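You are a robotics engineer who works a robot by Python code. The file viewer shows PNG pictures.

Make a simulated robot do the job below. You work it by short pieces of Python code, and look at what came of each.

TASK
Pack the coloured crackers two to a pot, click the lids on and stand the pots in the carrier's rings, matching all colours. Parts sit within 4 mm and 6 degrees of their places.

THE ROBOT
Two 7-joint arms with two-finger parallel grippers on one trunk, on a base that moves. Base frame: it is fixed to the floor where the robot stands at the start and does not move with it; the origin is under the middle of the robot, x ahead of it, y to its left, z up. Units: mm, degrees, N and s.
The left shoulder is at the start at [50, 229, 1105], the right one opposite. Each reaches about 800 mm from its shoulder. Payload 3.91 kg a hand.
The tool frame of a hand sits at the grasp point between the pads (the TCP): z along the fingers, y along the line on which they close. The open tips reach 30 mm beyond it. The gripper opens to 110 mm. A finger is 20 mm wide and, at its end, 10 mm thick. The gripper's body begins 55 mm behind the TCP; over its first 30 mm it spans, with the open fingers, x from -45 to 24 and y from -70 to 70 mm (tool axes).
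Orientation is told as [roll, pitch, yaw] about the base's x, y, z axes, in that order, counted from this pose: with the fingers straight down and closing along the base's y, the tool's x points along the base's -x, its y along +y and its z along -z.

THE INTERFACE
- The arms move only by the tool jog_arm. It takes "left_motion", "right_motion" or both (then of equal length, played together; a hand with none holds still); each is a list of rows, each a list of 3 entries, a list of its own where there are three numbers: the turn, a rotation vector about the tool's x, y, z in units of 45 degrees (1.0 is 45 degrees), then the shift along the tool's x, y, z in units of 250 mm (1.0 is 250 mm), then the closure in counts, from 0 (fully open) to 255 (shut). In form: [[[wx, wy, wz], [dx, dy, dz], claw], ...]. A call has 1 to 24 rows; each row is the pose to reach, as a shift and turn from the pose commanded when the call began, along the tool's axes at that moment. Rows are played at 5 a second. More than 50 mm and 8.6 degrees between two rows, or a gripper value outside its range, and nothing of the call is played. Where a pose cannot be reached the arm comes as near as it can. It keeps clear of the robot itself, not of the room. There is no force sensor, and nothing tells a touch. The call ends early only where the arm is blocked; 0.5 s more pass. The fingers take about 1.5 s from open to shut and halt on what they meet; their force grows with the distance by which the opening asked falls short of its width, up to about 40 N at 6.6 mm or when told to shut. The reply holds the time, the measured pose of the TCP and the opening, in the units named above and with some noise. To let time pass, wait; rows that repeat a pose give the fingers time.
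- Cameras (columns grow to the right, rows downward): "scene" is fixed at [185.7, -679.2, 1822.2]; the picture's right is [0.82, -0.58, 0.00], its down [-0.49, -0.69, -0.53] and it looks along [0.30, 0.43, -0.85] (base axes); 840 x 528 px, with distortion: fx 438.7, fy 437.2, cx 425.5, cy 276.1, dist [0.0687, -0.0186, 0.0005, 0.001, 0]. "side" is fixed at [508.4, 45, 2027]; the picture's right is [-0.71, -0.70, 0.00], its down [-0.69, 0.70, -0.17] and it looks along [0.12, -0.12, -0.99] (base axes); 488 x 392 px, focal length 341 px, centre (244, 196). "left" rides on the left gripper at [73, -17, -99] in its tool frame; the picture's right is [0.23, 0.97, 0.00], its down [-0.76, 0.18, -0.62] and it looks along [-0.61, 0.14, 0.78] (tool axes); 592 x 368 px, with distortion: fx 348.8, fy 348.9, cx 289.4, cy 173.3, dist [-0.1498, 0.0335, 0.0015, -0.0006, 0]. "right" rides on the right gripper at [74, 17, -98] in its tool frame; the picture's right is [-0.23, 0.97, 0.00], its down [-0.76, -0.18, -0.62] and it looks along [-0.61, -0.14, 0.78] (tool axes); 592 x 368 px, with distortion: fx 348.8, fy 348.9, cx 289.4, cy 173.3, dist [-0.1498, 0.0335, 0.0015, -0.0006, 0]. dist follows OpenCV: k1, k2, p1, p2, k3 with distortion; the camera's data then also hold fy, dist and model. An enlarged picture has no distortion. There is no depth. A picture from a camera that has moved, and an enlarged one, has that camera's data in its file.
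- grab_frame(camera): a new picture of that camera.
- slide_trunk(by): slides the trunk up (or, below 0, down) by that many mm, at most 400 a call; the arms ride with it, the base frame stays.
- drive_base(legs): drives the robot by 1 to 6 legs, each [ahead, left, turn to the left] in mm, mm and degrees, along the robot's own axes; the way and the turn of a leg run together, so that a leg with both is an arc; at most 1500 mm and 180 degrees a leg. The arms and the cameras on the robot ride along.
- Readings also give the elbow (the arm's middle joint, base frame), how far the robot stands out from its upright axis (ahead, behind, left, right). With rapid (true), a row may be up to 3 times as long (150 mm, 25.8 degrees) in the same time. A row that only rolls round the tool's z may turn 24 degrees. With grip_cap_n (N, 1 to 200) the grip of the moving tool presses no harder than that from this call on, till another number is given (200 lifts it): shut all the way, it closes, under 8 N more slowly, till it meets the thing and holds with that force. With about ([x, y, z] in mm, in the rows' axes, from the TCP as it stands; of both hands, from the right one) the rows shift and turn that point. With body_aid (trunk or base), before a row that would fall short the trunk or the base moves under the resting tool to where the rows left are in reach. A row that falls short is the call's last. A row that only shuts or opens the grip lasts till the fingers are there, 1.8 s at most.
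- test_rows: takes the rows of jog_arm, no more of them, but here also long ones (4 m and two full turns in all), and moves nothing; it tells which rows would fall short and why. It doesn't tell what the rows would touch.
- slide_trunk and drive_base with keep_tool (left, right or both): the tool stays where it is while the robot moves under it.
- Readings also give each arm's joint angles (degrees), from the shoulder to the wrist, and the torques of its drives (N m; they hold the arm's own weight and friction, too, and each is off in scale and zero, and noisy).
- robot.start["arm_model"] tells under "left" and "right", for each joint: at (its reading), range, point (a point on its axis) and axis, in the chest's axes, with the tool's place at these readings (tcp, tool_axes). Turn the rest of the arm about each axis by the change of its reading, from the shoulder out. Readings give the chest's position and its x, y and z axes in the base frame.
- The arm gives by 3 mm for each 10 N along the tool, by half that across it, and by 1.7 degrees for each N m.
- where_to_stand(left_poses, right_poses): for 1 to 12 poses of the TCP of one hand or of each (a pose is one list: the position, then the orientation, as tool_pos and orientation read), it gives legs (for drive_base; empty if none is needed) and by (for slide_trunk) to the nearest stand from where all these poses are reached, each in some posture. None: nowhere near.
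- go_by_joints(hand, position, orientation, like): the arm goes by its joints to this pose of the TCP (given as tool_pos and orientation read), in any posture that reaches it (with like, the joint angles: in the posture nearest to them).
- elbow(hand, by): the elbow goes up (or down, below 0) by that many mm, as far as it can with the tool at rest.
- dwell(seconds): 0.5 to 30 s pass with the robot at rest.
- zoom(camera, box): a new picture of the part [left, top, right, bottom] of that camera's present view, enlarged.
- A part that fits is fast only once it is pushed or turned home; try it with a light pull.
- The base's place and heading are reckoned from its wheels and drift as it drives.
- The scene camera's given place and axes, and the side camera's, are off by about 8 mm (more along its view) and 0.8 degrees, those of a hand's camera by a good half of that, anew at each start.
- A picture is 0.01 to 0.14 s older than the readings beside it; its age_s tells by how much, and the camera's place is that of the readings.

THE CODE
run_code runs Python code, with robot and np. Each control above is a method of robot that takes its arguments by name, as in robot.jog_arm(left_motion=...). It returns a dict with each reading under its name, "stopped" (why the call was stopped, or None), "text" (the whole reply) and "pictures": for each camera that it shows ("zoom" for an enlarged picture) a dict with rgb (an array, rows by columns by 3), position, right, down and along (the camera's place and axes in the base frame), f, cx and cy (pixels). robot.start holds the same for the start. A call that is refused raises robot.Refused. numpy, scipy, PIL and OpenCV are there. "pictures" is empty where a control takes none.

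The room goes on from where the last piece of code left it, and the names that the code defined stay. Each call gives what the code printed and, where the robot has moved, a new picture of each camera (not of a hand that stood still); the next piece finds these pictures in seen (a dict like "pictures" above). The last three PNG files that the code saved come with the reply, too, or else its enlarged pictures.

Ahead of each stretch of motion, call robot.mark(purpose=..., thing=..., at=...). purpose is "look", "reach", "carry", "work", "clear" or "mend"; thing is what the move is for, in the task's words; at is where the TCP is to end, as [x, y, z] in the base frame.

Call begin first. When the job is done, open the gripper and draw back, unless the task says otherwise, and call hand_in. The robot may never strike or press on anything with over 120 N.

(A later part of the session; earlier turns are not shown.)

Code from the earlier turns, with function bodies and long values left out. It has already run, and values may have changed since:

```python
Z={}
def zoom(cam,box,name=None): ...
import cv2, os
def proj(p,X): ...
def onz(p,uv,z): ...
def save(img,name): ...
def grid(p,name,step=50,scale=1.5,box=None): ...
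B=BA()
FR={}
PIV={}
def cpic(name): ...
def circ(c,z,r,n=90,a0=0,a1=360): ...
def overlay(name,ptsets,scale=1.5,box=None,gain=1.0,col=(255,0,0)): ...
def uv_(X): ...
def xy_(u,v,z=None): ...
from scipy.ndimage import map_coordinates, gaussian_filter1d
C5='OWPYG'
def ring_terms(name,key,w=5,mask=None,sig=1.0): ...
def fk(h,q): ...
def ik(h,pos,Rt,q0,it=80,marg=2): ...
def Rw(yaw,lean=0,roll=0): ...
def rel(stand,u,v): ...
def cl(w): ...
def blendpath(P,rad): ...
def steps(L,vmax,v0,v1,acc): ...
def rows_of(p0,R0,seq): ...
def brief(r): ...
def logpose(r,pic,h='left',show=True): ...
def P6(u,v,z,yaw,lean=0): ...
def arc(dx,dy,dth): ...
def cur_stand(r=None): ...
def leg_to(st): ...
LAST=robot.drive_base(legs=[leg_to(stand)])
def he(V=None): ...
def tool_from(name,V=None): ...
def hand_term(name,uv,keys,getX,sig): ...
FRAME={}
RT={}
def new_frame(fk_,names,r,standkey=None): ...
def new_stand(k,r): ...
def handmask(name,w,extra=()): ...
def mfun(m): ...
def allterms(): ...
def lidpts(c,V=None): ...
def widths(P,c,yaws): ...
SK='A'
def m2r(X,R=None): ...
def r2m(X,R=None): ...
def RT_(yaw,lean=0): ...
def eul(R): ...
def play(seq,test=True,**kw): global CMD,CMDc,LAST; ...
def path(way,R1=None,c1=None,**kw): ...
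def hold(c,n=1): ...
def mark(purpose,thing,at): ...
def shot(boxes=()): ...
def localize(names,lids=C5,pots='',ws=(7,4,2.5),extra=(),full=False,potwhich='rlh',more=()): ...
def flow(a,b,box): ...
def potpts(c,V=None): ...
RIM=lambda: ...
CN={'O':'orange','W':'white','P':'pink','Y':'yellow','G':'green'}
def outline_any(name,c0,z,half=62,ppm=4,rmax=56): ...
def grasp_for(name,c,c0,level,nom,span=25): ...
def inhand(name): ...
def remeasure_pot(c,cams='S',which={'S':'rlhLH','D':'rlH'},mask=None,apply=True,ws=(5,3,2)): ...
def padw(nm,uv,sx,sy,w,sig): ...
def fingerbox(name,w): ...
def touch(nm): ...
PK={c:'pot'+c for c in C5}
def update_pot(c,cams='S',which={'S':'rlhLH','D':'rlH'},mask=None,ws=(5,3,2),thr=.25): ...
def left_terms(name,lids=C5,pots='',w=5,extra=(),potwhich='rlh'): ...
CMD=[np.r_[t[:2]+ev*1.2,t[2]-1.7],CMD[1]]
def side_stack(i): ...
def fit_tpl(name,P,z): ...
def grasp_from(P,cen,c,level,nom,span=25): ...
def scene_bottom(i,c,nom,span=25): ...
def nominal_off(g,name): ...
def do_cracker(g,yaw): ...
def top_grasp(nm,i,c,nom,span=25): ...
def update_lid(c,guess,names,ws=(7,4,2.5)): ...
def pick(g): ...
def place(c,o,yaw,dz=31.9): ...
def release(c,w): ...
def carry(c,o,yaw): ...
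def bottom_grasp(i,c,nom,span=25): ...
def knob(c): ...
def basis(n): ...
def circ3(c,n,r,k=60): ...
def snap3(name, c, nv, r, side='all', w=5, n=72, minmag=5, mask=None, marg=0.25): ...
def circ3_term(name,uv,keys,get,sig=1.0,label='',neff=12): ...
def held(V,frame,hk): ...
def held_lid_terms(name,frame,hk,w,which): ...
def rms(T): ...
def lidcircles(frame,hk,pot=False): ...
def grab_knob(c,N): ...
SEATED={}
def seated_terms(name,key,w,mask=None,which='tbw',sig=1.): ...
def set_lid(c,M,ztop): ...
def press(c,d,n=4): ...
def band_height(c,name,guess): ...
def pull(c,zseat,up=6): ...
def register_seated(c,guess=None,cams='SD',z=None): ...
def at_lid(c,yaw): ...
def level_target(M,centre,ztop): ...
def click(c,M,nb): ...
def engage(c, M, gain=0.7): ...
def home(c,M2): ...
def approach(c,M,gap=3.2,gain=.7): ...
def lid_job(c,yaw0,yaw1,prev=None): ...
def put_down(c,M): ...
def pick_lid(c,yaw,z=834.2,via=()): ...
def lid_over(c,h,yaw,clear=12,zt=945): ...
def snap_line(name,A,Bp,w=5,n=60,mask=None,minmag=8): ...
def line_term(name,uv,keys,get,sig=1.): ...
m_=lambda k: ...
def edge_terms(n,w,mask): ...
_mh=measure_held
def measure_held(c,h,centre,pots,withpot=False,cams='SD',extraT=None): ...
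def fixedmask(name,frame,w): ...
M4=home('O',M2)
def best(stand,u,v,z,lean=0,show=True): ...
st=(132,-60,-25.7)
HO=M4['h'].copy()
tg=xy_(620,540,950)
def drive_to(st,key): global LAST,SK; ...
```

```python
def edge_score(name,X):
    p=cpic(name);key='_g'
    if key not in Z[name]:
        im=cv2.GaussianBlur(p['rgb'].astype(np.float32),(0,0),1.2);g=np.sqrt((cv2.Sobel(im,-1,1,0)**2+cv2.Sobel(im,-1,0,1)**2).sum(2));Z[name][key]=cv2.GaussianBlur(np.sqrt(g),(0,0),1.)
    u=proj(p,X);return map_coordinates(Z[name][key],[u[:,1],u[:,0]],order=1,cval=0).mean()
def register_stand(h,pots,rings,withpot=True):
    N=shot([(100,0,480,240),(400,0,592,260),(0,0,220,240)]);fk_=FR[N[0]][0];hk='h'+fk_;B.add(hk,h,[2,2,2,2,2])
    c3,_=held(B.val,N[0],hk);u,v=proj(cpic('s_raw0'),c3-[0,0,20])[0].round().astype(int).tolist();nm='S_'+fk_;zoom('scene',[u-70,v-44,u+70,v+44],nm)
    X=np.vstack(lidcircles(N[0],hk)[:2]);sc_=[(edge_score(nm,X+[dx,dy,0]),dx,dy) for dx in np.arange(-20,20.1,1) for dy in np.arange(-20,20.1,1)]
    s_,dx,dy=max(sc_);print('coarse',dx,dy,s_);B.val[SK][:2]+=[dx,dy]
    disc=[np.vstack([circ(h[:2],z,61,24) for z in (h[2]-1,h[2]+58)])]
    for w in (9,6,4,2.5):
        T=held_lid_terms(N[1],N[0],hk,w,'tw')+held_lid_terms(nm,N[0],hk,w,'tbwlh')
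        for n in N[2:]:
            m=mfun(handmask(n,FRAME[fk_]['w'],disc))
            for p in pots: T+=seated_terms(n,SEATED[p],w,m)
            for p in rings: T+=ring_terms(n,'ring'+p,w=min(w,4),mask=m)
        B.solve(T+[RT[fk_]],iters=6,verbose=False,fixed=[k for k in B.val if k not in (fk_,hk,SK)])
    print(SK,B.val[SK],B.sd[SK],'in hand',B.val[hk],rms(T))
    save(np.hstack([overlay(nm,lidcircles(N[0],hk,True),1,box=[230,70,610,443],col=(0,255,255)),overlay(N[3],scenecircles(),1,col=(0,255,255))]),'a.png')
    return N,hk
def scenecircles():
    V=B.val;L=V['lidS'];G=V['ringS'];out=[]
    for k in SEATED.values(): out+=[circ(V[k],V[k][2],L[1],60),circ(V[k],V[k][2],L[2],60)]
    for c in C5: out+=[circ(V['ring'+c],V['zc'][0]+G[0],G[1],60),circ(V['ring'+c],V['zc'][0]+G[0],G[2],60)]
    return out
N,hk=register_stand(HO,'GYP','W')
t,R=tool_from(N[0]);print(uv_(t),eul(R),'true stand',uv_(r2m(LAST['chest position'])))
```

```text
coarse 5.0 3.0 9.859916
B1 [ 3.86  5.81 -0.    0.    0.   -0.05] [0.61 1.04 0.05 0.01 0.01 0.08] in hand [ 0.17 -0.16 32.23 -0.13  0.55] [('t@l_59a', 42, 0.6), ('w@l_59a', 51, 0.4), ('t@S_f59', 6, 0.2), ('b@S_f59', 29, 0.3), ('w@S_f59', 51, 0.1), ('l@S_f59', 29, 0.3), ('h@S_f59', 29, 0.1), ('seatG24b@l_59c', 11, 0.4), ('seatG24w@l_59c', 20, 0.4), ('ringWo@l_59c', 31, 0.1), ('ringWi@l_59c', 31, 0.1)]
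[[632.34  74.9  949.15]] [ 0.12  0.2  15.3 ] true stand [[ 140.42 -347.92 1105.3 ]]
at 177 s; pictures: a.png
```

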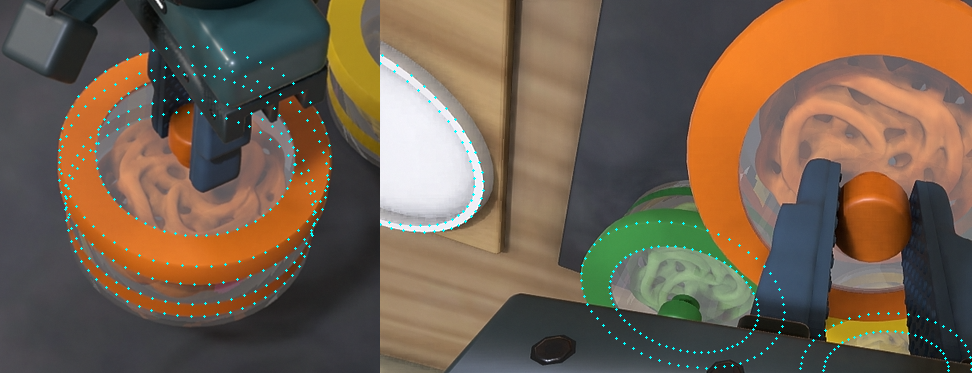

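```python
CMD=[t,RT_(15.3)];HO=B.val[hk].copy()
RTOP=float(B.val['zc'][0]+B.val['ringS'][0]);PH=55.4
INRING=set()
def ringsT(target):
    def f(n,w,m):
        T=[]
        for c in C5:
            if c!=target and c not in INRING: T+=ring_terms(n,'ring'+c,w=min(w,4),mask=m)
        return T
    return f
def measure_pot(c,h):
    M=_mh(c,h,B.val['ring'+c],''.join(sorted(INRING))+(''if 'G' in INRING or c=='G' or 'G' not in SEATED else 'G'),True,'SD',ringsT(c))
    M['b']=M['c']-M['n']*PH*1.0
    nv=M['n']+np.radians(BIAS[0])*np.r_[M['R'][:2,0]/np.linalg.norm(M['R'][:2,0]),0];M['nv']=nv/np.linalg.norm(nv)
    M['b']=M['c']-M['n']*38-M['nv']*(PH-38)   # band is measured directly, 38 mm under the lid's top
    print('   POT BOTTOM minus ring (u,v)',uv_(M['b'][:2]-B.val['ring'+c])[0],'above ring top',round(M['b'][2]-RTOP,1));return M
BIAS=[.3]
def to_ring(c,h,R,via,gap=10):
    p0=CMD[0];top=np.r_[B.val['ring'+c],RTOP+gap+PH];tg=top-R@h[:3];mark('carry',CN[c]+' pot',tg-[0,0,gap+10])
    way=list(via)+[np.r_[tg[:2],tg[2]+34],tg]
    seq=path(way,R,rad=[45]*min(1,len(via))+[100]*max(0,len(via)-1)+[28],v0=8,v1=3,acc=7.5,vmax=38,rot=(.12,.8))
    play(seq);return measure_pot(c,h)
M=to_ring('O',HO,RT_(-14),[xy_(660,-150,945)])
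```

```text
t 181.5 stopped None rows 20 uvz [ 801.87 -421.55  894.99] read-cmd [-1.   -1.27 -1.25] eul [ -0.1    0.1  -14.23] w 22.4 q [83.7, 20.2, -78.6, 44.5, -100.6, 92.2, -145.5]
tool [ 802.45 -419.59  894.84] minus cmd [ 0.14  0.4  -1.4 ] eul [ -0.14   0.13 -14.08] in hand [ 0.03 -0.16 32.5  -0.29  0.2 ]
lid top centre minus target (u,v) [0.18 0.31] z 862.34 tilt toward (u,v) deg [ 0.29 -0.22]
   [('t@l_60a', 42, 0.8), ('w@l_60a', 51, 0.5), ('t@S_f60', 5, 0.6), ('b@S_f60', 17, 0.5), ('w@S_f60', 22, 0.3), ('l@S_f60', 22, 0.4), ('h@S_f60', 19, 0.1), ('w@D_f60', 24, 0.1)] [('ringWo@l_60b', 15, 0.2), ('ringWi@l_60b', 13, 0.2), ('ringYo@l_60b', 39, 0.1), ('ringYi@l_60b', 41, 0.2)]
   POT BOTTOM minus ring (u,v) [-0.01  0.5 ] above ring top 8.3
at 181 s; pictures: scene, left, side, a.png
```

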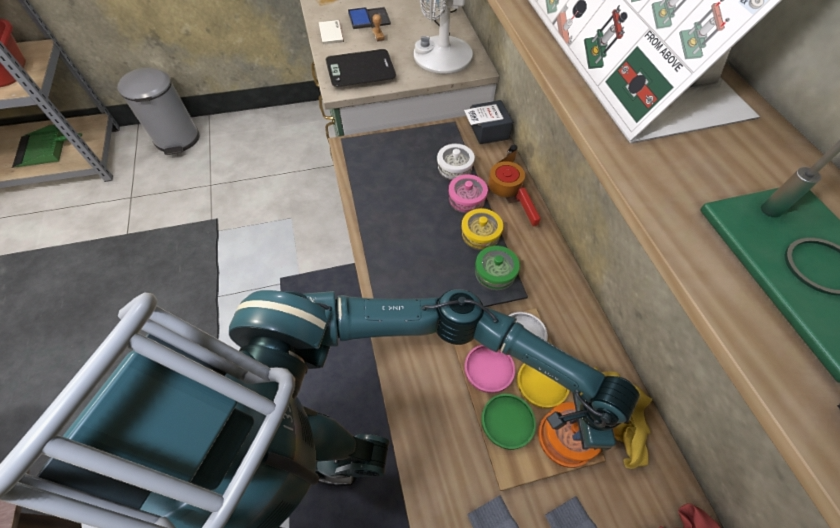

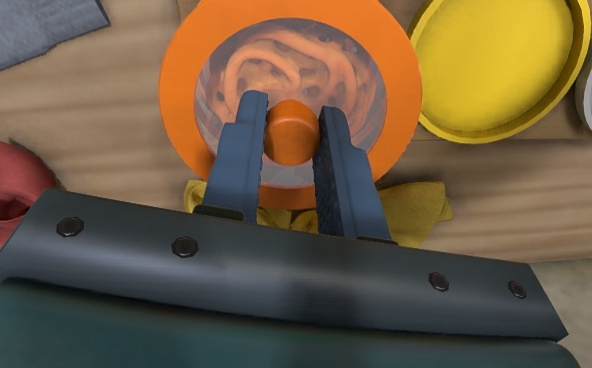

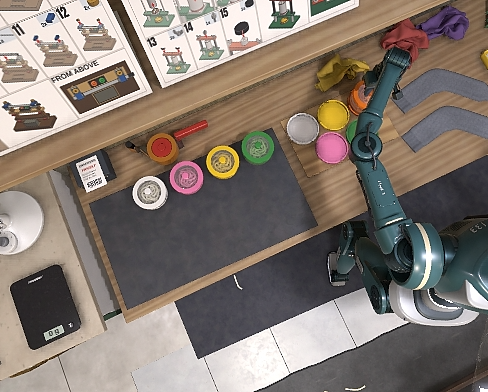

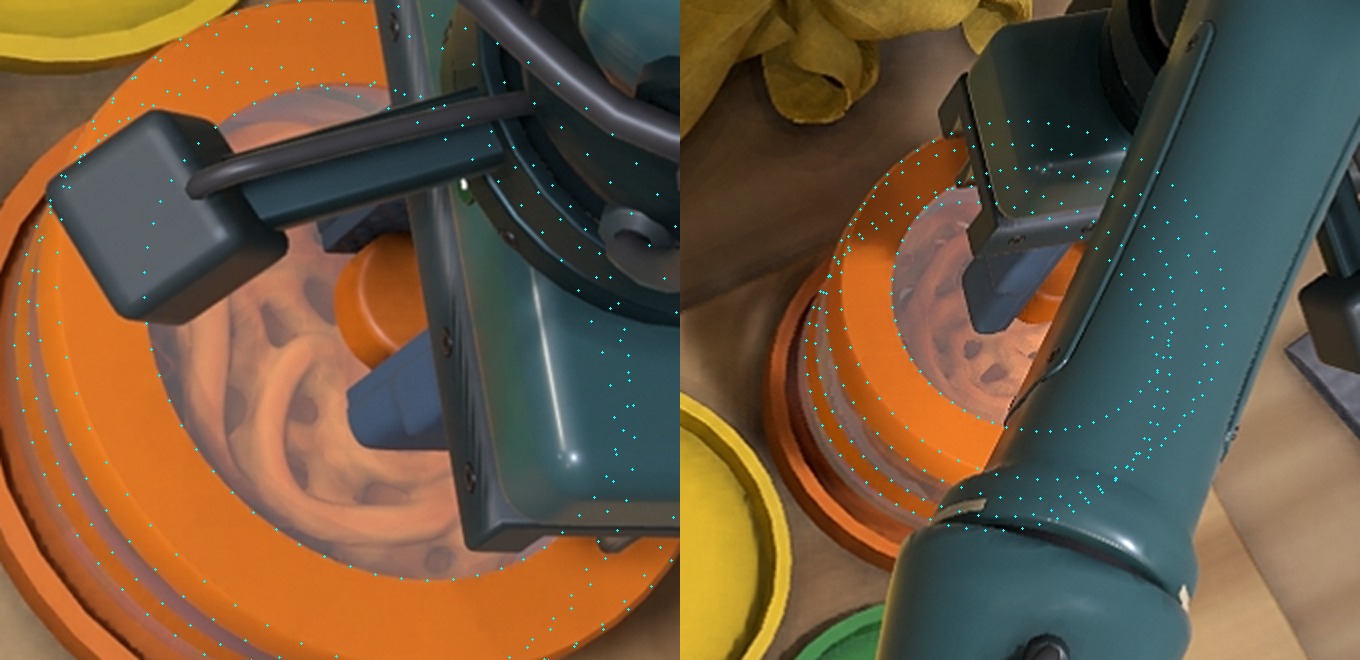

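```python
def over_ring(c,M,gap=3.5,gain=.7):
    err=B.val['ring'+c]-M['b'][:2];assert np.linalg.norm(err)<7
    CMD[0]=M['t'];ax=np.cross(M['nv'],[0,0,1.]);Q=cv2.Rodrigues(ax*(1. if np.degrees(np.linalg.norm(ax))>.8 else 0.))[0]
    tg=np.r_[M['b'][:2]+err*gain,RTOP+gap]+Q@(M['t']-M['b']);R1=Q@CMD[1]
    play([(np.r_[tg[:2],CMD[0][2]*.6+tg[2]*.4],R1,255),(tg,R1,255)]);return measure_pot(c,M['h'])
def into_ring(c,M,gain=.55,depth=6):
    err=B.val['ring'+c]-M['b'][:2];assert np.linalg.norm(err)<1.7
    d=np.r_[err*gain if np.linalg.norm(err)>.35 else [0,0],0];CMD[0]=M['t']
    t1=CMD[0]+d-[0,0,max(0,min(3,M['b'][2]-RTOP-2.5))];t2=np.r_[t1[:2],M['t'][2]-(M['b'][2]-RTOP+depth)]
    n=max(3,int(np.ceil((t1[2]-t2[2])/4)))
    play([(t1,CMD[1],255)]+[(t1+(t2-t1)*(i+1)/n,CMD[1],255) for i in range(n)])
    M=measure_pot(c,M['h']);assert M['b'][2]<RTOP-depth+2.8,'pot stands on the ring'
    return M
def seat_pot(c,M,zb=786):
    CMD[0]=M['t'];tg=CMD[0]-[0,0,M['b'][2]-zb];play(path([tg],n=3));print(LAST['left_joint torques'])
    return measure_pot(c,M['h'])
M=into_ring('O',M)
M=seat_pot('O',M)
```

```text
t 182.6 stopped None rows 4 uvz [ 801.54 -422.33  880.29] read-cmd [-1.78 -1.94 -0.22] eul [ -0.     0.2  -14.23] w 22.4 q [82.5, 19.8, -78.9, 43.9, -100.8, 90.9, -145.8]
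tool [ 802.43 -420.71  880.66] minus cmd [-0.03 -0.84  0.15] eul [ -0.06   0.18 -14.02] in hand [ 0.04 -0.07 32.42  0.05  0.22]
lid top centre minus target (u,v) [ 0.15 -0.67] z 848.24 tilt toward (u,v) deg [0.42 0.01]
   [('t@l_61a', 40, 1.1), ('w@l_61a', 51, 0.4), ('t@S_f61', 5, 1.0), ('b@S_f61', 19, 0.5), ('w@S_f61', 22, 0.3), ('l@S_f61', 20, 0.8), ('h@S_f61', 19, 0.5), ('w@D_f61', 25, 0.1)] [('ringWo@l_61b', 7, 0.2), ('ringYo@l_61b', 35, 0.2), ('ringYi@l_61b', 40, 0.2)]
   POT BOTTOM minus ring (u,v) [-0.17 -0.7 ] above ring top -5.8
t 183.4 stopped None rows 3 uvz [ 801.66 -421.85  876.29] read-cmd [-1.14 -0.77  2.47] eul [ -0.1    0.   -14.13] w 22.4 q [82.0, 20.0, -79.0, 44.3, -101.0, 90.2, -145.5]
[14.55, 1.12, 4.86, 1.3, 0.32, -0.57, 0.51]
tool [ 801.35 -420.06  876.13] minus cmd [-1.07  0.64  2.31] eul [ -0.15  -0.03 -14.05] in hand [ 0.13 -0.05 32.28  0.26  0.63]
lid top centre minus target (u,v) [-0.9  -0.07] z 843.84 tilt toward (u,v) deg [0.68 0.25]
   [('t@l_62a', 41, 1.0), ('w@l_62a', 51, 0.4), ('t@S_f62', 4, 1.4), ('b@S_f62', 20, 0.4), ('w@S_f62', 21, 0.2), ('l@S_f62', 22, 1.1), ('h@S_f62', 20, 1.1), ('w@D_f62', 25, 0.1)] [('ringYo@l_62b', 34, 0.1), ('ringYi@l_62b', 38, 0.2)]
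   POT BOTTOM minus ring (u,v) [-1.47 -0.34] above ring top -10.2
at 183 s; pictures: scene, left, side, a.png
```

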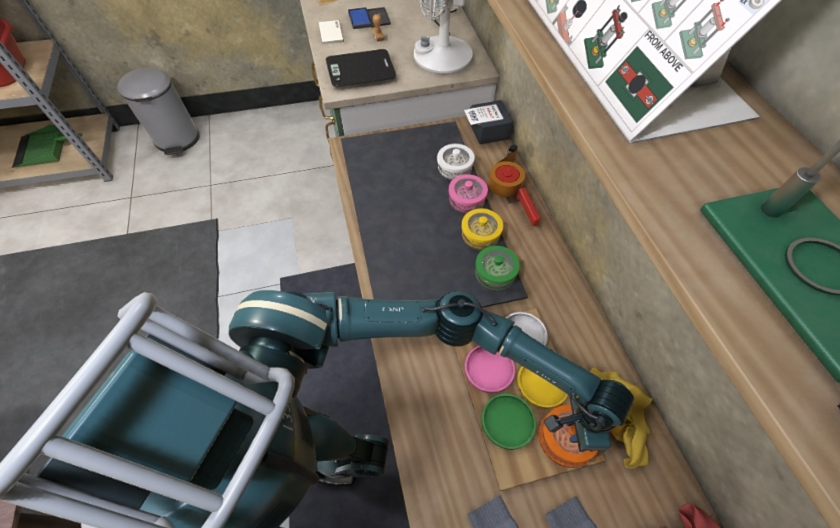

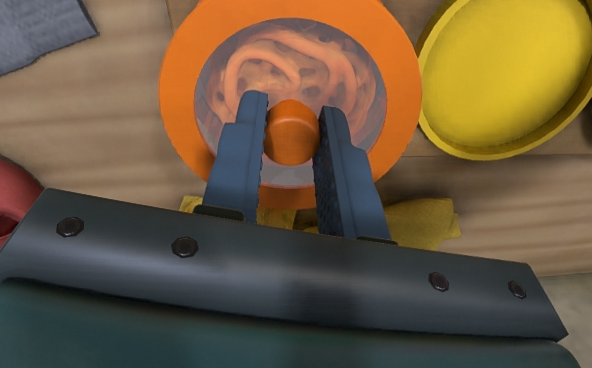

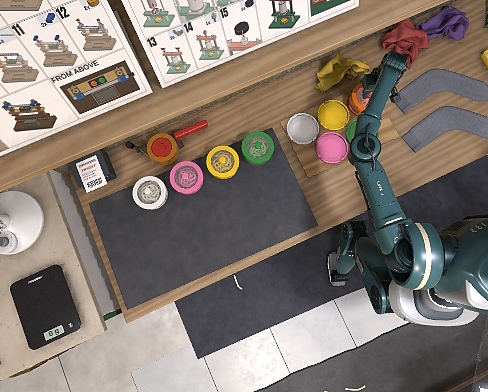

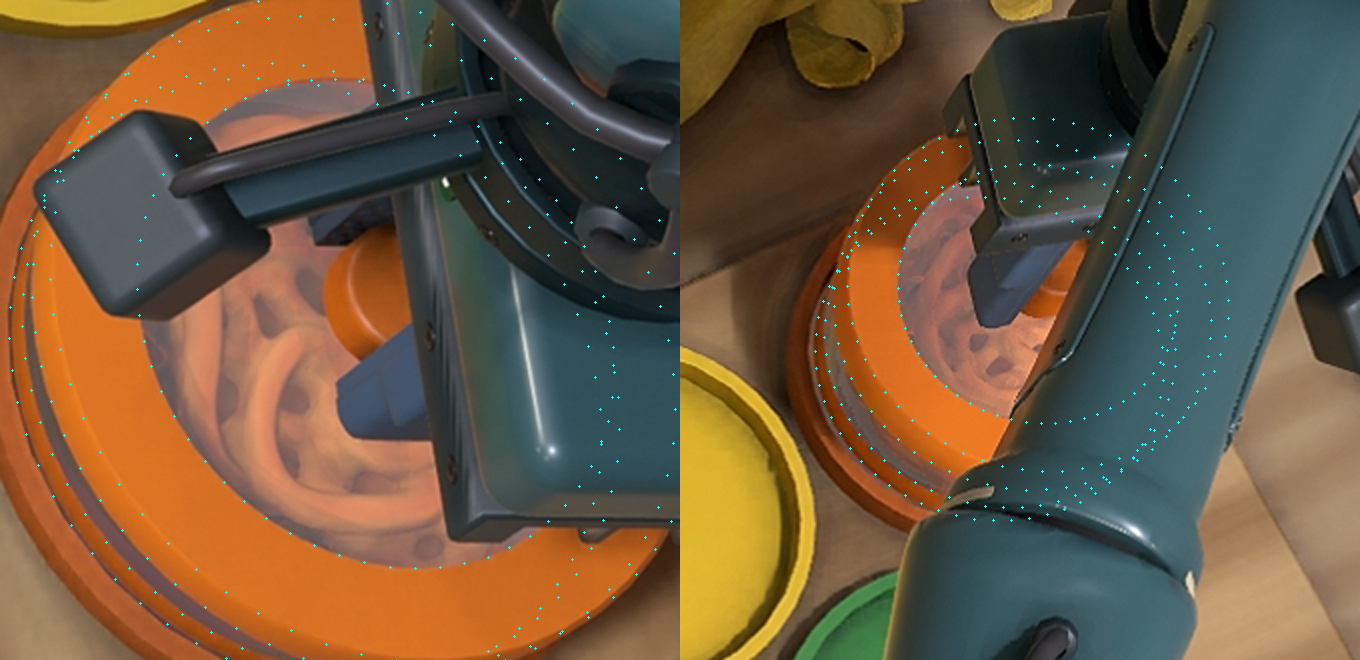

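```python
def let_go(c,M):
    mark('clear',CN[c]+' pot',M['t']+[0,0,60]);play(hold(cl(50)));INRING.add(c);SEATED.pop(c,None)
    CMD[0]=CMD[0]+(M['t']-CMD[0])*[1,1,0]+[0,0,.3]
def reach_pot(c,yaw,lean=0,via=()):
    R=RT_(yaw,lean);top=B.val[SEATED[c]].copy()
    # the knob's axis passes 8 mm up the pad's centre line; the lower corner of the tip stays 2 mm above the lid
    tip=top+[0,0,2.2+10*np.sin(np.radians(lean))]+np.r_[RT_(yaw)[:2,0]*-1,0]*9*np.tan(np.radians(lean));tg=tip-R[:,2]*30
    p0=CMD[0];mark('reach',CN[c]+' pot',tg);way=([np.r_[p0[:2],945]] if p0[2]<925 else [])+list(via)+[np.r_[tg[:2],945],tg]
    play(path(way,R,cl(46),rad=[34]*(len(way)-1),v0=8,v1=4,acc=8,vmax=42,rot=(.2,.8),crange=(.3,.7)))
    N=shot([(100,0,480,240),(400,0,592,260),(0,0,220,240)]);fk_=FR[N[0]][0]
    for w in (8,5,2.5):
        T=[]
        for n in N[1:]:
            m=mfun(handmask(n,FRAME[fk_]['w']))
            for p in SEATED: T+=seated_terms(n,SEATED[p],w,m,'tw' if p==c else 'tbw')
        B.solve(T+[RT[fk_]],iters=6,verbose=False,fixed=[k for k in B.val if k!=fk_])
    t,Rm=tool_from(N[0]);d=Rm.T@(top-t);nom=R.T@(top-tg)
    print('located',uv_(t)[0],'minus cmd',uv_(t-CMD[0])[0],'eul',eul(Rm),'lid in tool',d,'planned',nom,rms(T))
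    assert np.abs(d-nom).max()<4
    CMD[0]=t;return np.array([d[0],0,d[2],0,lean])
def in_ring_check(c):
    old=PK[c];B.add('ringpot'+c,B.val['ring'+c]);PK[c]='ringpot'+c
    return register_seated(c,z=843.7)
let_go('O',M)
h=reach_pot('G',24)
nm=in_ring_check('O')
save(np.hstack([overlay(nm[0],scenecircles(),1,col=(0,255,255))[60:452],overlay(nm[1],scenecircles(),1,col=(0,255,255))]),'a.png')
```

```text
t 184.2 stopped None rows 1 uvz [ 801.77 -421.59  874.49] read-cmd [-0.94 -0.57  0.67] eul [ -0.1    0.4  -14.03] w 50.5 q [81.9, 19.6, -79.0, 43.4, -100.8, 90.4, -146.0]
t 188.3 stopped None rows 19 uvz [787.86  33.44 877.79] read-cmd [ 1.68 -0.23  1.98] eul [ 0.1   0.4  24.17] w 46.1 q [72.6, 76.2, -74.2, 62.0, -92.9, 87.5, -145.5]
located [786.9   33.71 876.94] minus cmd [0.68 0.7  1.13] eul [-0.    0.38 24.22] lid in tool [ 0.69 -0.35 33.34] planned [ 0.   0.  32.2] [('seatY18b@l_63a', 9, 0.1), ('seatY18w@l_63a', 9, 0.5), ('seatG24t@l_63a', 15, 0.1), ('seatG24w@l_63a', 51, 0.4), ('seatP13b@l_63b', 11, 0.3), ('seatY18t@l_63b', 8, 0.5), ('seatY18b@l_63b', 18, 0.2), ('seatY18w@l_63b', 32, 0.3), ('seatG24t@l_63b', 14, 0.1), ('seatG24w@l_63b', 51, 0.3), ('seatG24t@l_63c', 13, 0.2), ('seatG24w@l_63c', 39, 0.3)]
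closed pot O [ 801.4  -419.71  843.55] vs open pot [-0.7   0.39] [('seatO27t@S_s27', 30, 0.5), ('seatO27b@S_s27', 30, 0.4), ('seatO27w@S_s27', 72, 0.5), ('seatO27t@D_s27', 30, 0.2), ('seatO27w@D_s27', 72, 0.3)]
at 188 s; pictures: scene, left, side, a.png
```

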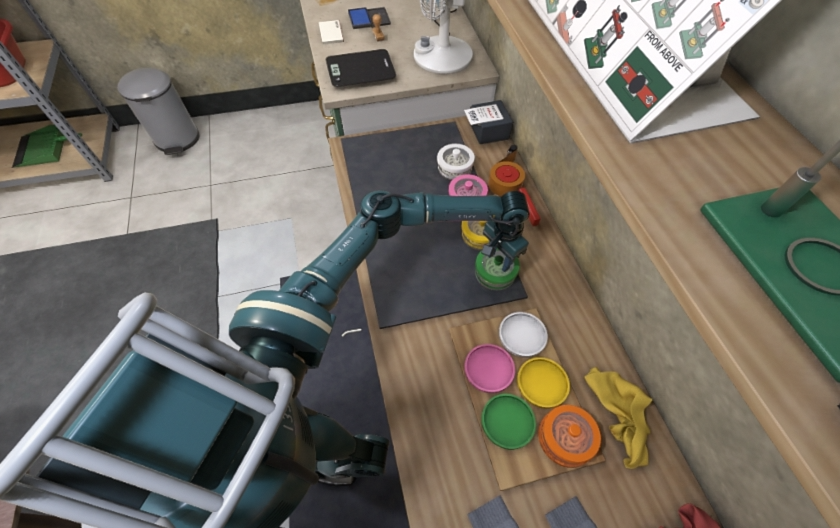

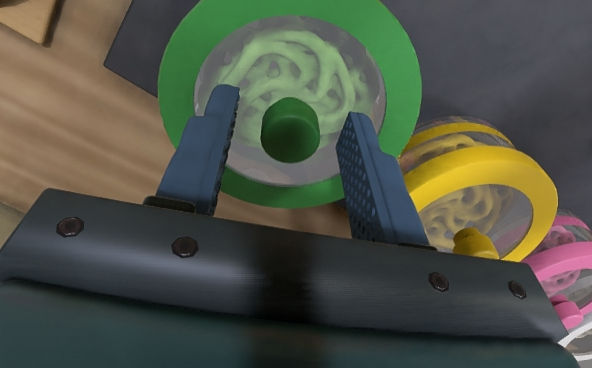

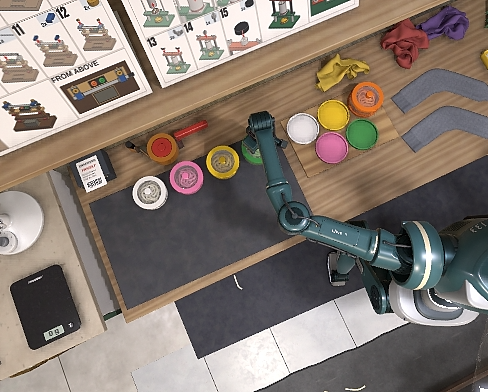

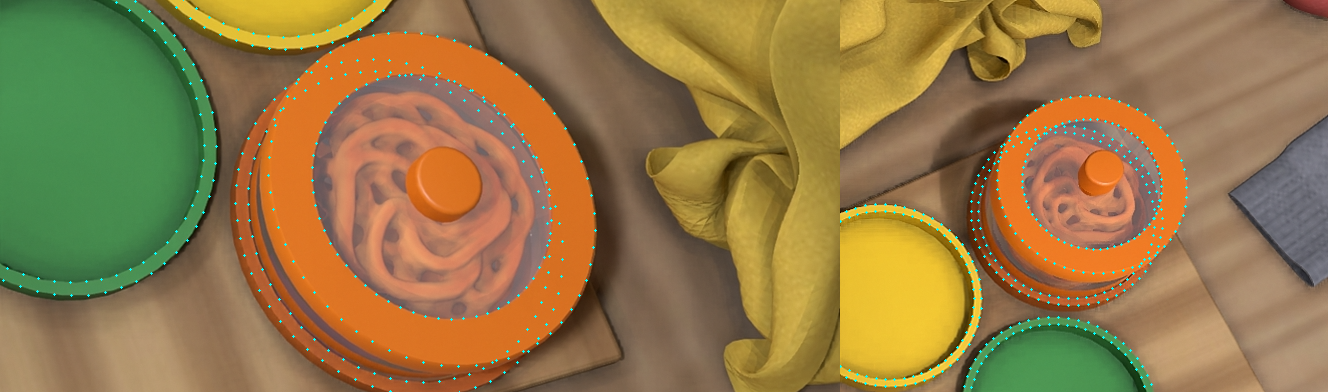

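```python
def pot_job(c,h,yaw,lean=0,via=()):
    play(hold(255));assert 20<LAST['left_gripper_width']<25
    SEATED.pop(c)
    M=to_ring(c,h,RT_(yaw,lean),[np.r_[CMD[0][:2],CMD[0][2]+62]]+list(via))
    if np.linalg.norm(B.val['ring'+c]-M['b'][:2])>.9 or np.degrees(np.arccos(M['nv'][2]))>1.2: M=over_ring(c,M)
    M=into_ring(c,M)
    M=seat_pot(c,M,786.5);assert M['b'][2]<789.3
    return M
M=pot_job('G',h,-12,via=[xy_(690,-220,935)])
```

```text
t 189.1 stopped None rows 1 uvz [788.03  33.29 877.69] read-cmd [ 0.89 -0.81  0.74] eul [ 0.1   0.4  24.17] w 22.2 q [72.6, 76.2, -74.2, 62.0, -92.9, 87.5, -145.5]
t 193.1 stopped None rows 18 uvz [ 688.18 -358.88  896.39] read-cmd [-0.84 -1.05 -0.96] eul [  0.1    0.1  -11.93] w 22.2 q [79.8, 43.7, -78.8, 92.3, -97.0, 94.5, -119.4]
tool [ 688.64 -359.49  896.3 ] minus cmd [ 0.08 -1.9  -1.05] eul [  0.07   0.23 -11.92] in hand [ 0.72 -0.21 33.24  0.1  -0.4 ]
lid top centre minus target (u,v) [-0.11 -2.03] z 863.06 tilt toward (u,v) deg [-0.15  0.07]
   [('t@l_64a', 41, 0.7), ('w@l_64a', 51, 0.7), ('t@S_f64', 4, 0.6), ('b@S_f64', 24, 0.3), ('w@S_f64', 22, 0.3), ('l@S_f64', 21, 0.5), ('h@S_f64', 24, 0.2), ('t@D_f64', 5, 0.2)] [('ringWo@l_64b', 59, 0.2), ('ringWi@l_64b', 62, 0.2), ('ringPo@l_64b', 42, 0.1), ('ringPi@l_64b', 44, 0.2), ('ringYo@l_64b', 21, 0.1), ('ringYi@l_64b', 22, 0.2), ('seatO27b@l_64c', 8, 0.3)]
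   POT BOTTOM minus ring (u,v) [ 0.12 -2.12] above ring top 9.1
t 193.9 stopped None rows 2 uvz [ 689.59 -361.01  889.89] read-cmd [-0.18 -3.16 -0.85] eul [ -0.     0.1  -11.93] w 22.2 q [79.3, 43.9, -79.0, 92.3, -97.4, 93.9, -119.5]
tool [ 688.92 -358.1   891.02] minus cmd [ 0.36 -0.09  0.28] eul [ -0.01   0.26 -11.91] in hand [ 0.72 -0.16 33.3   0.24 -0.49]
lid top centre minus target (u,v) [ 0.15 -0.63] z 857.73 tilt toward (u,v) deg [-0.17  0.29]
   [('t@l_65a', 42, 0.7), ('w@l_65a', 51, 0.7), ('t@S_f65', 4, 0.8), ('b@S_f65', 23, 0.3), ('w@S_f65', 21, 0.3), ('l@S_f65', 20, 0.6), ('h@S_f65', 22, 0.2), ('t@D_f65', 4, 0.2)] [('ringWo@l_65b', 55, 0.1), ('ringWi@l_65b', 57, 0.2), ('ringPo@l_65b', 42, 0.1), ('ringPi@l_65b', 45, 0.2), ('ringYo@l_65b', 21, 0.1), ('ringYi@l_65b', 22, 0.1), ('seatO27b@l_65c', 7, 0.5)]
   POT BOTTOM minus ring (u,v) [ 0.4  -0.93] above ring top 3.7
t 195.0 stopped None rows 4 uvz [ 688.55 -358.19  881.29] read-cmd [-0.36 -0.5  -0.01] eul [  0.1    0.2  -11.93] w 22.2 q [78.3, 44.1, -79.4, 92.4, -98.1, 92.9, -119.6]
tool [ 687.92 -357.26  881.6 ] minus cmd [-0.78  0.33  0.3 ] eul [  0.05   0.26 -11.95] in hand [ 1.07 -0.17 33.43  1.89  1.99]
lid top centre minus target (u,v) [-1.2   0.31] z 848.18 tilt toward (u,v) deg [2.59 1.33]
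   [('t@l_66a', 35, 0.8), ('w@l_66a', 50, 1.0), ('t@S_f66', 4, 1.4), ('b@S_f66', 24, 1.3), ('w@S_f66', 22, 0.6), ('l@S_f66', 25, 0.5), ('h@S_f66', 23, 1.9)] [('ringWo@l_66b', 49, 0.1), ('ringWi@l_66b', 50, 0.2), ('ringPo@l_66b', 37, 0.1), ('ringPi@l_66b', 49, 0.2), ('ringYo@l_66b', 20, 0.3), ('ringYi@l_66b', 22, 0.3), ('seatO27b@l_66c', 7, 0.5)]
   POT BOTTOM minus ring (u,v) [-3.61 -1.  ] above ring top -5.8
t 195.9 stopped None rows 3 uvz [ 687.51 -357.75  876.29] read-cmd [-0.56 -0.3   1.04] eul [  0.1    0.2  -11.93] w 22.2 q [77.9, 44.0, -79.6, 92.2, -98.4, 92.4, -119.8]
[12.22, 1.99, 7.27, 1.66, 0.44, 0.1, 0.62]
tool [ 688.52 -357.07  876.68] minus cmd [0.6  0.19 1.43] eul [  0.08   0.29 -11.95] in hand [ 0.84 -0.2  33.12  0.45  0.22]
lid top centre minus target (u,v) [-0.39  0.44] z 843.57 tilt toward (u,v) deg [0.58 0.25]
   [('t@l_67a', 43, 1.0), ('w@l_67a', 49, 0.6), ('t@S_f67', 4, 0.5), ('b@S_f67', 24, 0.6), ('w@S_f67', 21, 0.4), ('l@S_f67', 24, 1.7), ('h@S_f67', 24, 1.1), ('t@D_f67', 4, 0.5)] [('ringWo@l_67b', 47, 0.1), ('ringWi@l_67b', 48, 0.2), ('ringPo@l_67b', 37, 0.1), ('ringPi@l_67b', 44, 0.2), ('ringYo@l_67b', 19, 0.1), ('ringYi@l_67b', 21, 0.2), ('seatO27b@l_67c', 6, 0.2)]
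   POT BOTTOM minus ring (u,v) [-0.86  0.17] above ring top -10.4
at 196 s; pictures: scene, left, side, a.png
```

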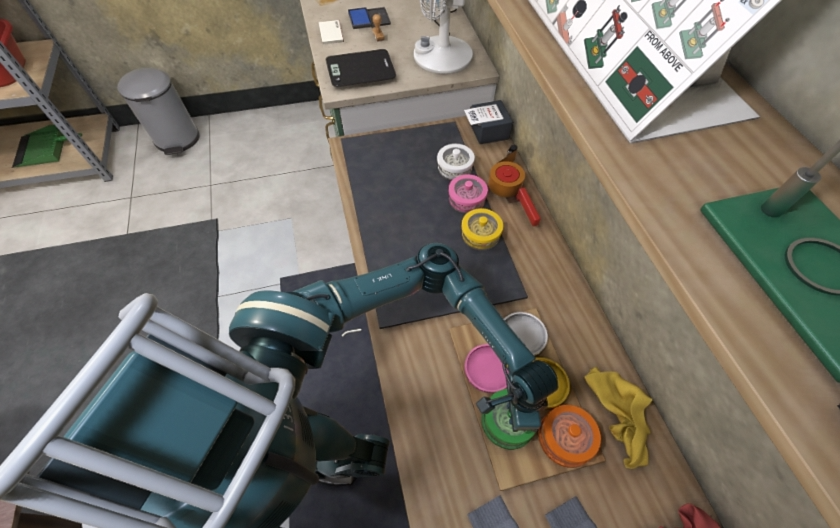

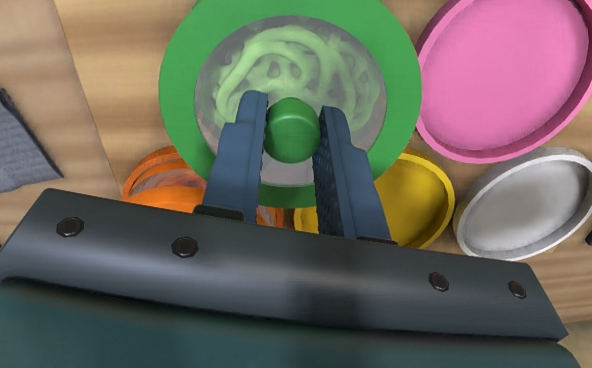

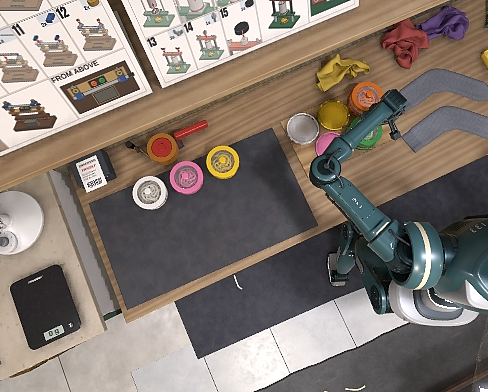

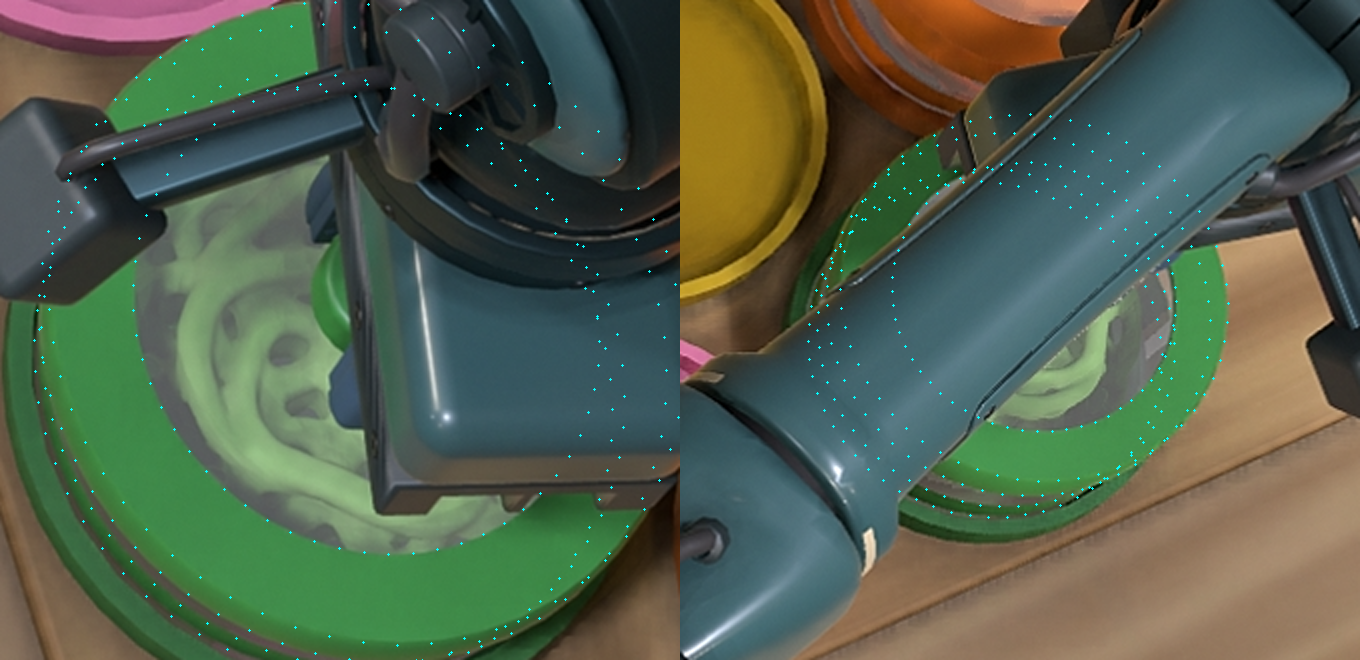

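```python
def _mh(c,h,centre,pots,withpot=False,cams='SD',extraT=None):
    N=shot([(100,0,480,240),(400,0,592,260),(0,0,220,240)]);fk_=FR[N[0]][0]
    hk='h'+fk_;B.add(hk,h,[1.5,1.5,1.5,1,1]);fixed=[]
    c3,_=held(B.val,N[0],hk)
    for n in cams:
        cam='scene' if n=='S' else 'side';u,v=proj(cpic(n.lower()+'_raw0'),c3-[0,0,20])[0].round().astype(int).tolist();nm=n+'_'+fk_
        zoom(cam,[u-70,v-44,u+70,v+44] if n=='S' else [u-40,v-32,u+41,v+33],nm);fixed.append(nm)
    nt=cv2.Rodrigues(np.radians([h[3],h[4],0.]))[0]@[0,0,-1.]
    disc=[np.vstack([circ3(h[:3]-nt*z,nt,61,24) for z in (-1,58)])]
    band='lh' if c3[2]-PH>RTOP+1 else ''
    for w in (7,4,2.5):
        Th=held_lid_terms(N[1],N[0],hk,w,'tw');Tn=[]
        for n in N[2:]:
            m=handmask(n,FRAME[fk_]['w'],disc)
            for p in SEATED: Tn+=seated_terms(n,SEATED[p],w,mfun(m),'tbw')
            # hide what the standing pots cover before looking for rings
            m2=m.copy();pc=cpic(n)
            for p in SEATED:
                X=np.vstack([circ(B.val[SEATED[p]],z,62,24) for z in (790,846)])
                if (((X-pc['position'])@pc['along'])>30).all(): cv2.fillConvexPoly(m2,cv2.convexHull(np.clip(proj(pc,X),-1e4,1e4).astype(np.int32)),1)
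            Tn+=extraT(n,w,mfun(m2))
        Tf=sum([held_lid_terms(n,N[0],hk,w,'tbw'+band if n[0]=='S' else 'tw') for n in fixed],[])
        B.solve(Th+Tn+Tf+[RT[fk_]],iters=5,verbose=False,fixed=[k for k in B.val if k not in (fk_,hk)])
    t,R=tool_from(N[0]);c3,nv=held(B.val,N[0],hk)
    print('tool',uv_(t)[0],'minus cmd',uv_(t-CMD[0])[0],'eul',eul(R),'in hand',B.val[hk])
    print('lid top centre minus target (u,v)',uv_(c3[:2]-centre)[0],'z',round(c3[2],2),'tilt toward (u,v) deg',np.degrees(uv_(nv)[0,:2]))
    print('  ',rms(Th+Tf),rms(Tn))
    save(np.hstack([overlay(n,lidcircles(N[0],hk,withpot),2,box=[250,90,590,420] if n[0]=='S' else [74,31,414,361],col=(0,255,255)) for n in fixed]),'a.png')
    return dict(N=N,hk=hk,t=t,R=R,c=c3,n=nv,h=B.val[hk].copy())
let_go('G',M)
h=reach_pot('Y',38,12)
nm=in_ring_check('G')
save(np.hstack([overlay(nm[0],scenecircles(),1,col=(0,255,255))[60:452],overlay(nm[1],scenecircles(),1,col=(0,255,255))]),'a.png')
save(zoom('scene',[440,175,550,265])['rgb'],'b.png')
```

```text
t 196.7 stopped None rows 1 uvz [ 688.28 -357.    876.09] read-cmd [0.44 0.1  0.84] eul [  0.1    0.2  -11.93] w 50.1 q [77.8, 44.0, -79.6, 92.2, -98.5, 92.3, -119.8]
t 201.4 stopped None rows 21 uvz [783.34 167.25 877.49] read-cmd [ 0.16 -1.08  0.12] eul [  0.3  -11.9   37.57] w 45.9 q [68.1, 84.3, -73.9, 54.3, -95.2, 74.2, -146.4]
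located [782.22 167.46 877.01] minus cmd [-0.56 -0.73 -0.36] eul [  0.24 -12.    37.66] lid in tool [ 1.81  0.13 33.62] planned [ 2.76 -0.   33.79] [('seatP13b@l_68a', 12, 0.3), ('seatP13w@l_68a', 14, 0.1), ('seatY18t@l_68a', 13, 0.2), ('seatY18w@l_68a', 51, 0.2), ('seatP13t@l_68b', 4, 0.4), ('seatP13b@l_68b', 16, 0.3), ('seatP13w@l_68b', 23, 0.1), ('seatY18t@l_68b', 13, 0.2), ('seatY18w@l_68b', 51, 0.2), ('seatY18t@l_68c', 12, 0.3), ('seatY18w@l_68c', 38, 0.2)]
closed pot G [ 687.76 -357.06  843.15] vs open pot [-0.13  0.39] [('seatG28t@S_s28', 29, 0.8), ('seatG28b@S_s28', 28, 0.6), ('seatG28w@S_s28', 72, 0.5), ('seatG28t@D_s28', 30, 0.1), ('seatG28w@D_s28', 72, 0.4)]
at 201 s; pictures: scene, left, side, a.png, b.png
```

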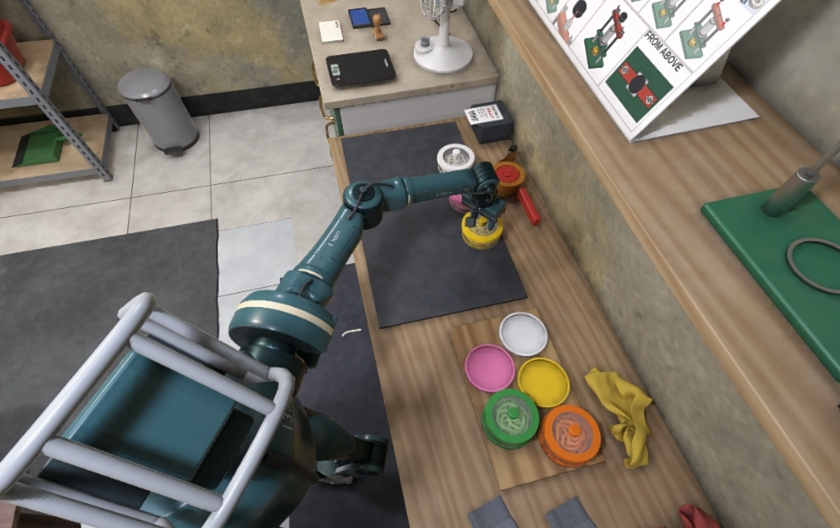

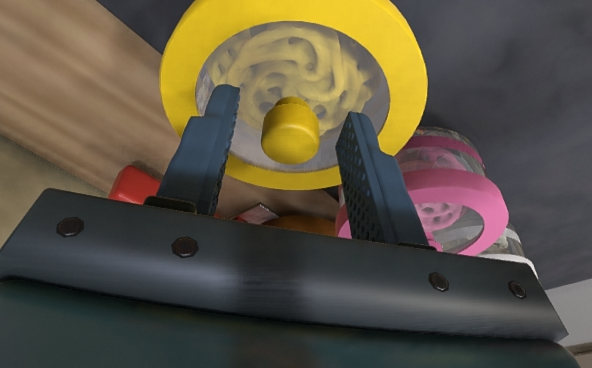

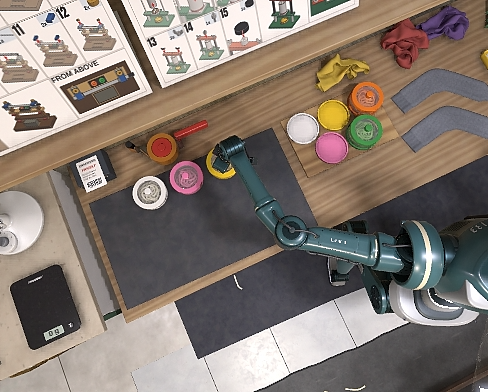

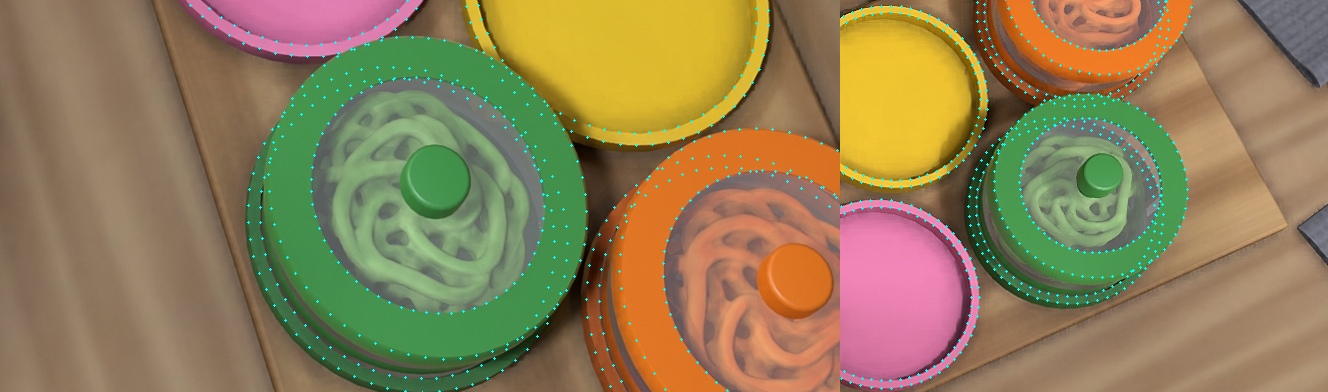

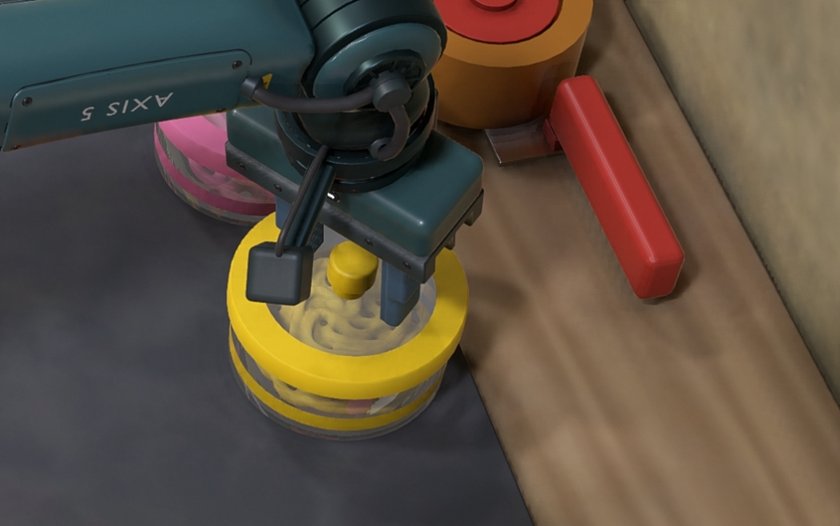

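```python
import inspect
print({k:uv_(B.val[v]) for k,v in SEATED.items()}, {c:uv_(B.val['ring'+c]) for c in 'OGYPW'})
from PIL import Image
a=robot.grab_frame(camera='scene')['pictures']['scene']['rgb'];Image.fromarray(a).save('a.png')
a=robot.grab_frame(camera='side')['pictures']['side']['rgb'];Image.fromarray(a).resize((976,784)).save('b.png')
a=robot.grab_frame(camera='left')['pictures']['left']['rgb'];Image.fromarray(a).save('c.png')
```

```text
{'P': array([[785.02, 312.1 , 843.8 ]]), 'Y': array([[786.19, 170.85, 843.75]]), 'W': array([[785.38, 452.3 , 843.93]]), 'O': array([[ 801.4 , -419.71,  843.55]]), 'G': array([[ 687.76, -357.06,  843.15]])} {'O': array([[ 802.11, -420.1 ]]), 'G': array([[ 687.89, -357.45]]), 'Y': array([[ 799.49, -290.24]]), 'P': array([[ 685.29, -227.52]]), 'W': array([[ 796.9 , -160.36]])}
at 201 s; pictures: a.png, b.png, c.png
```

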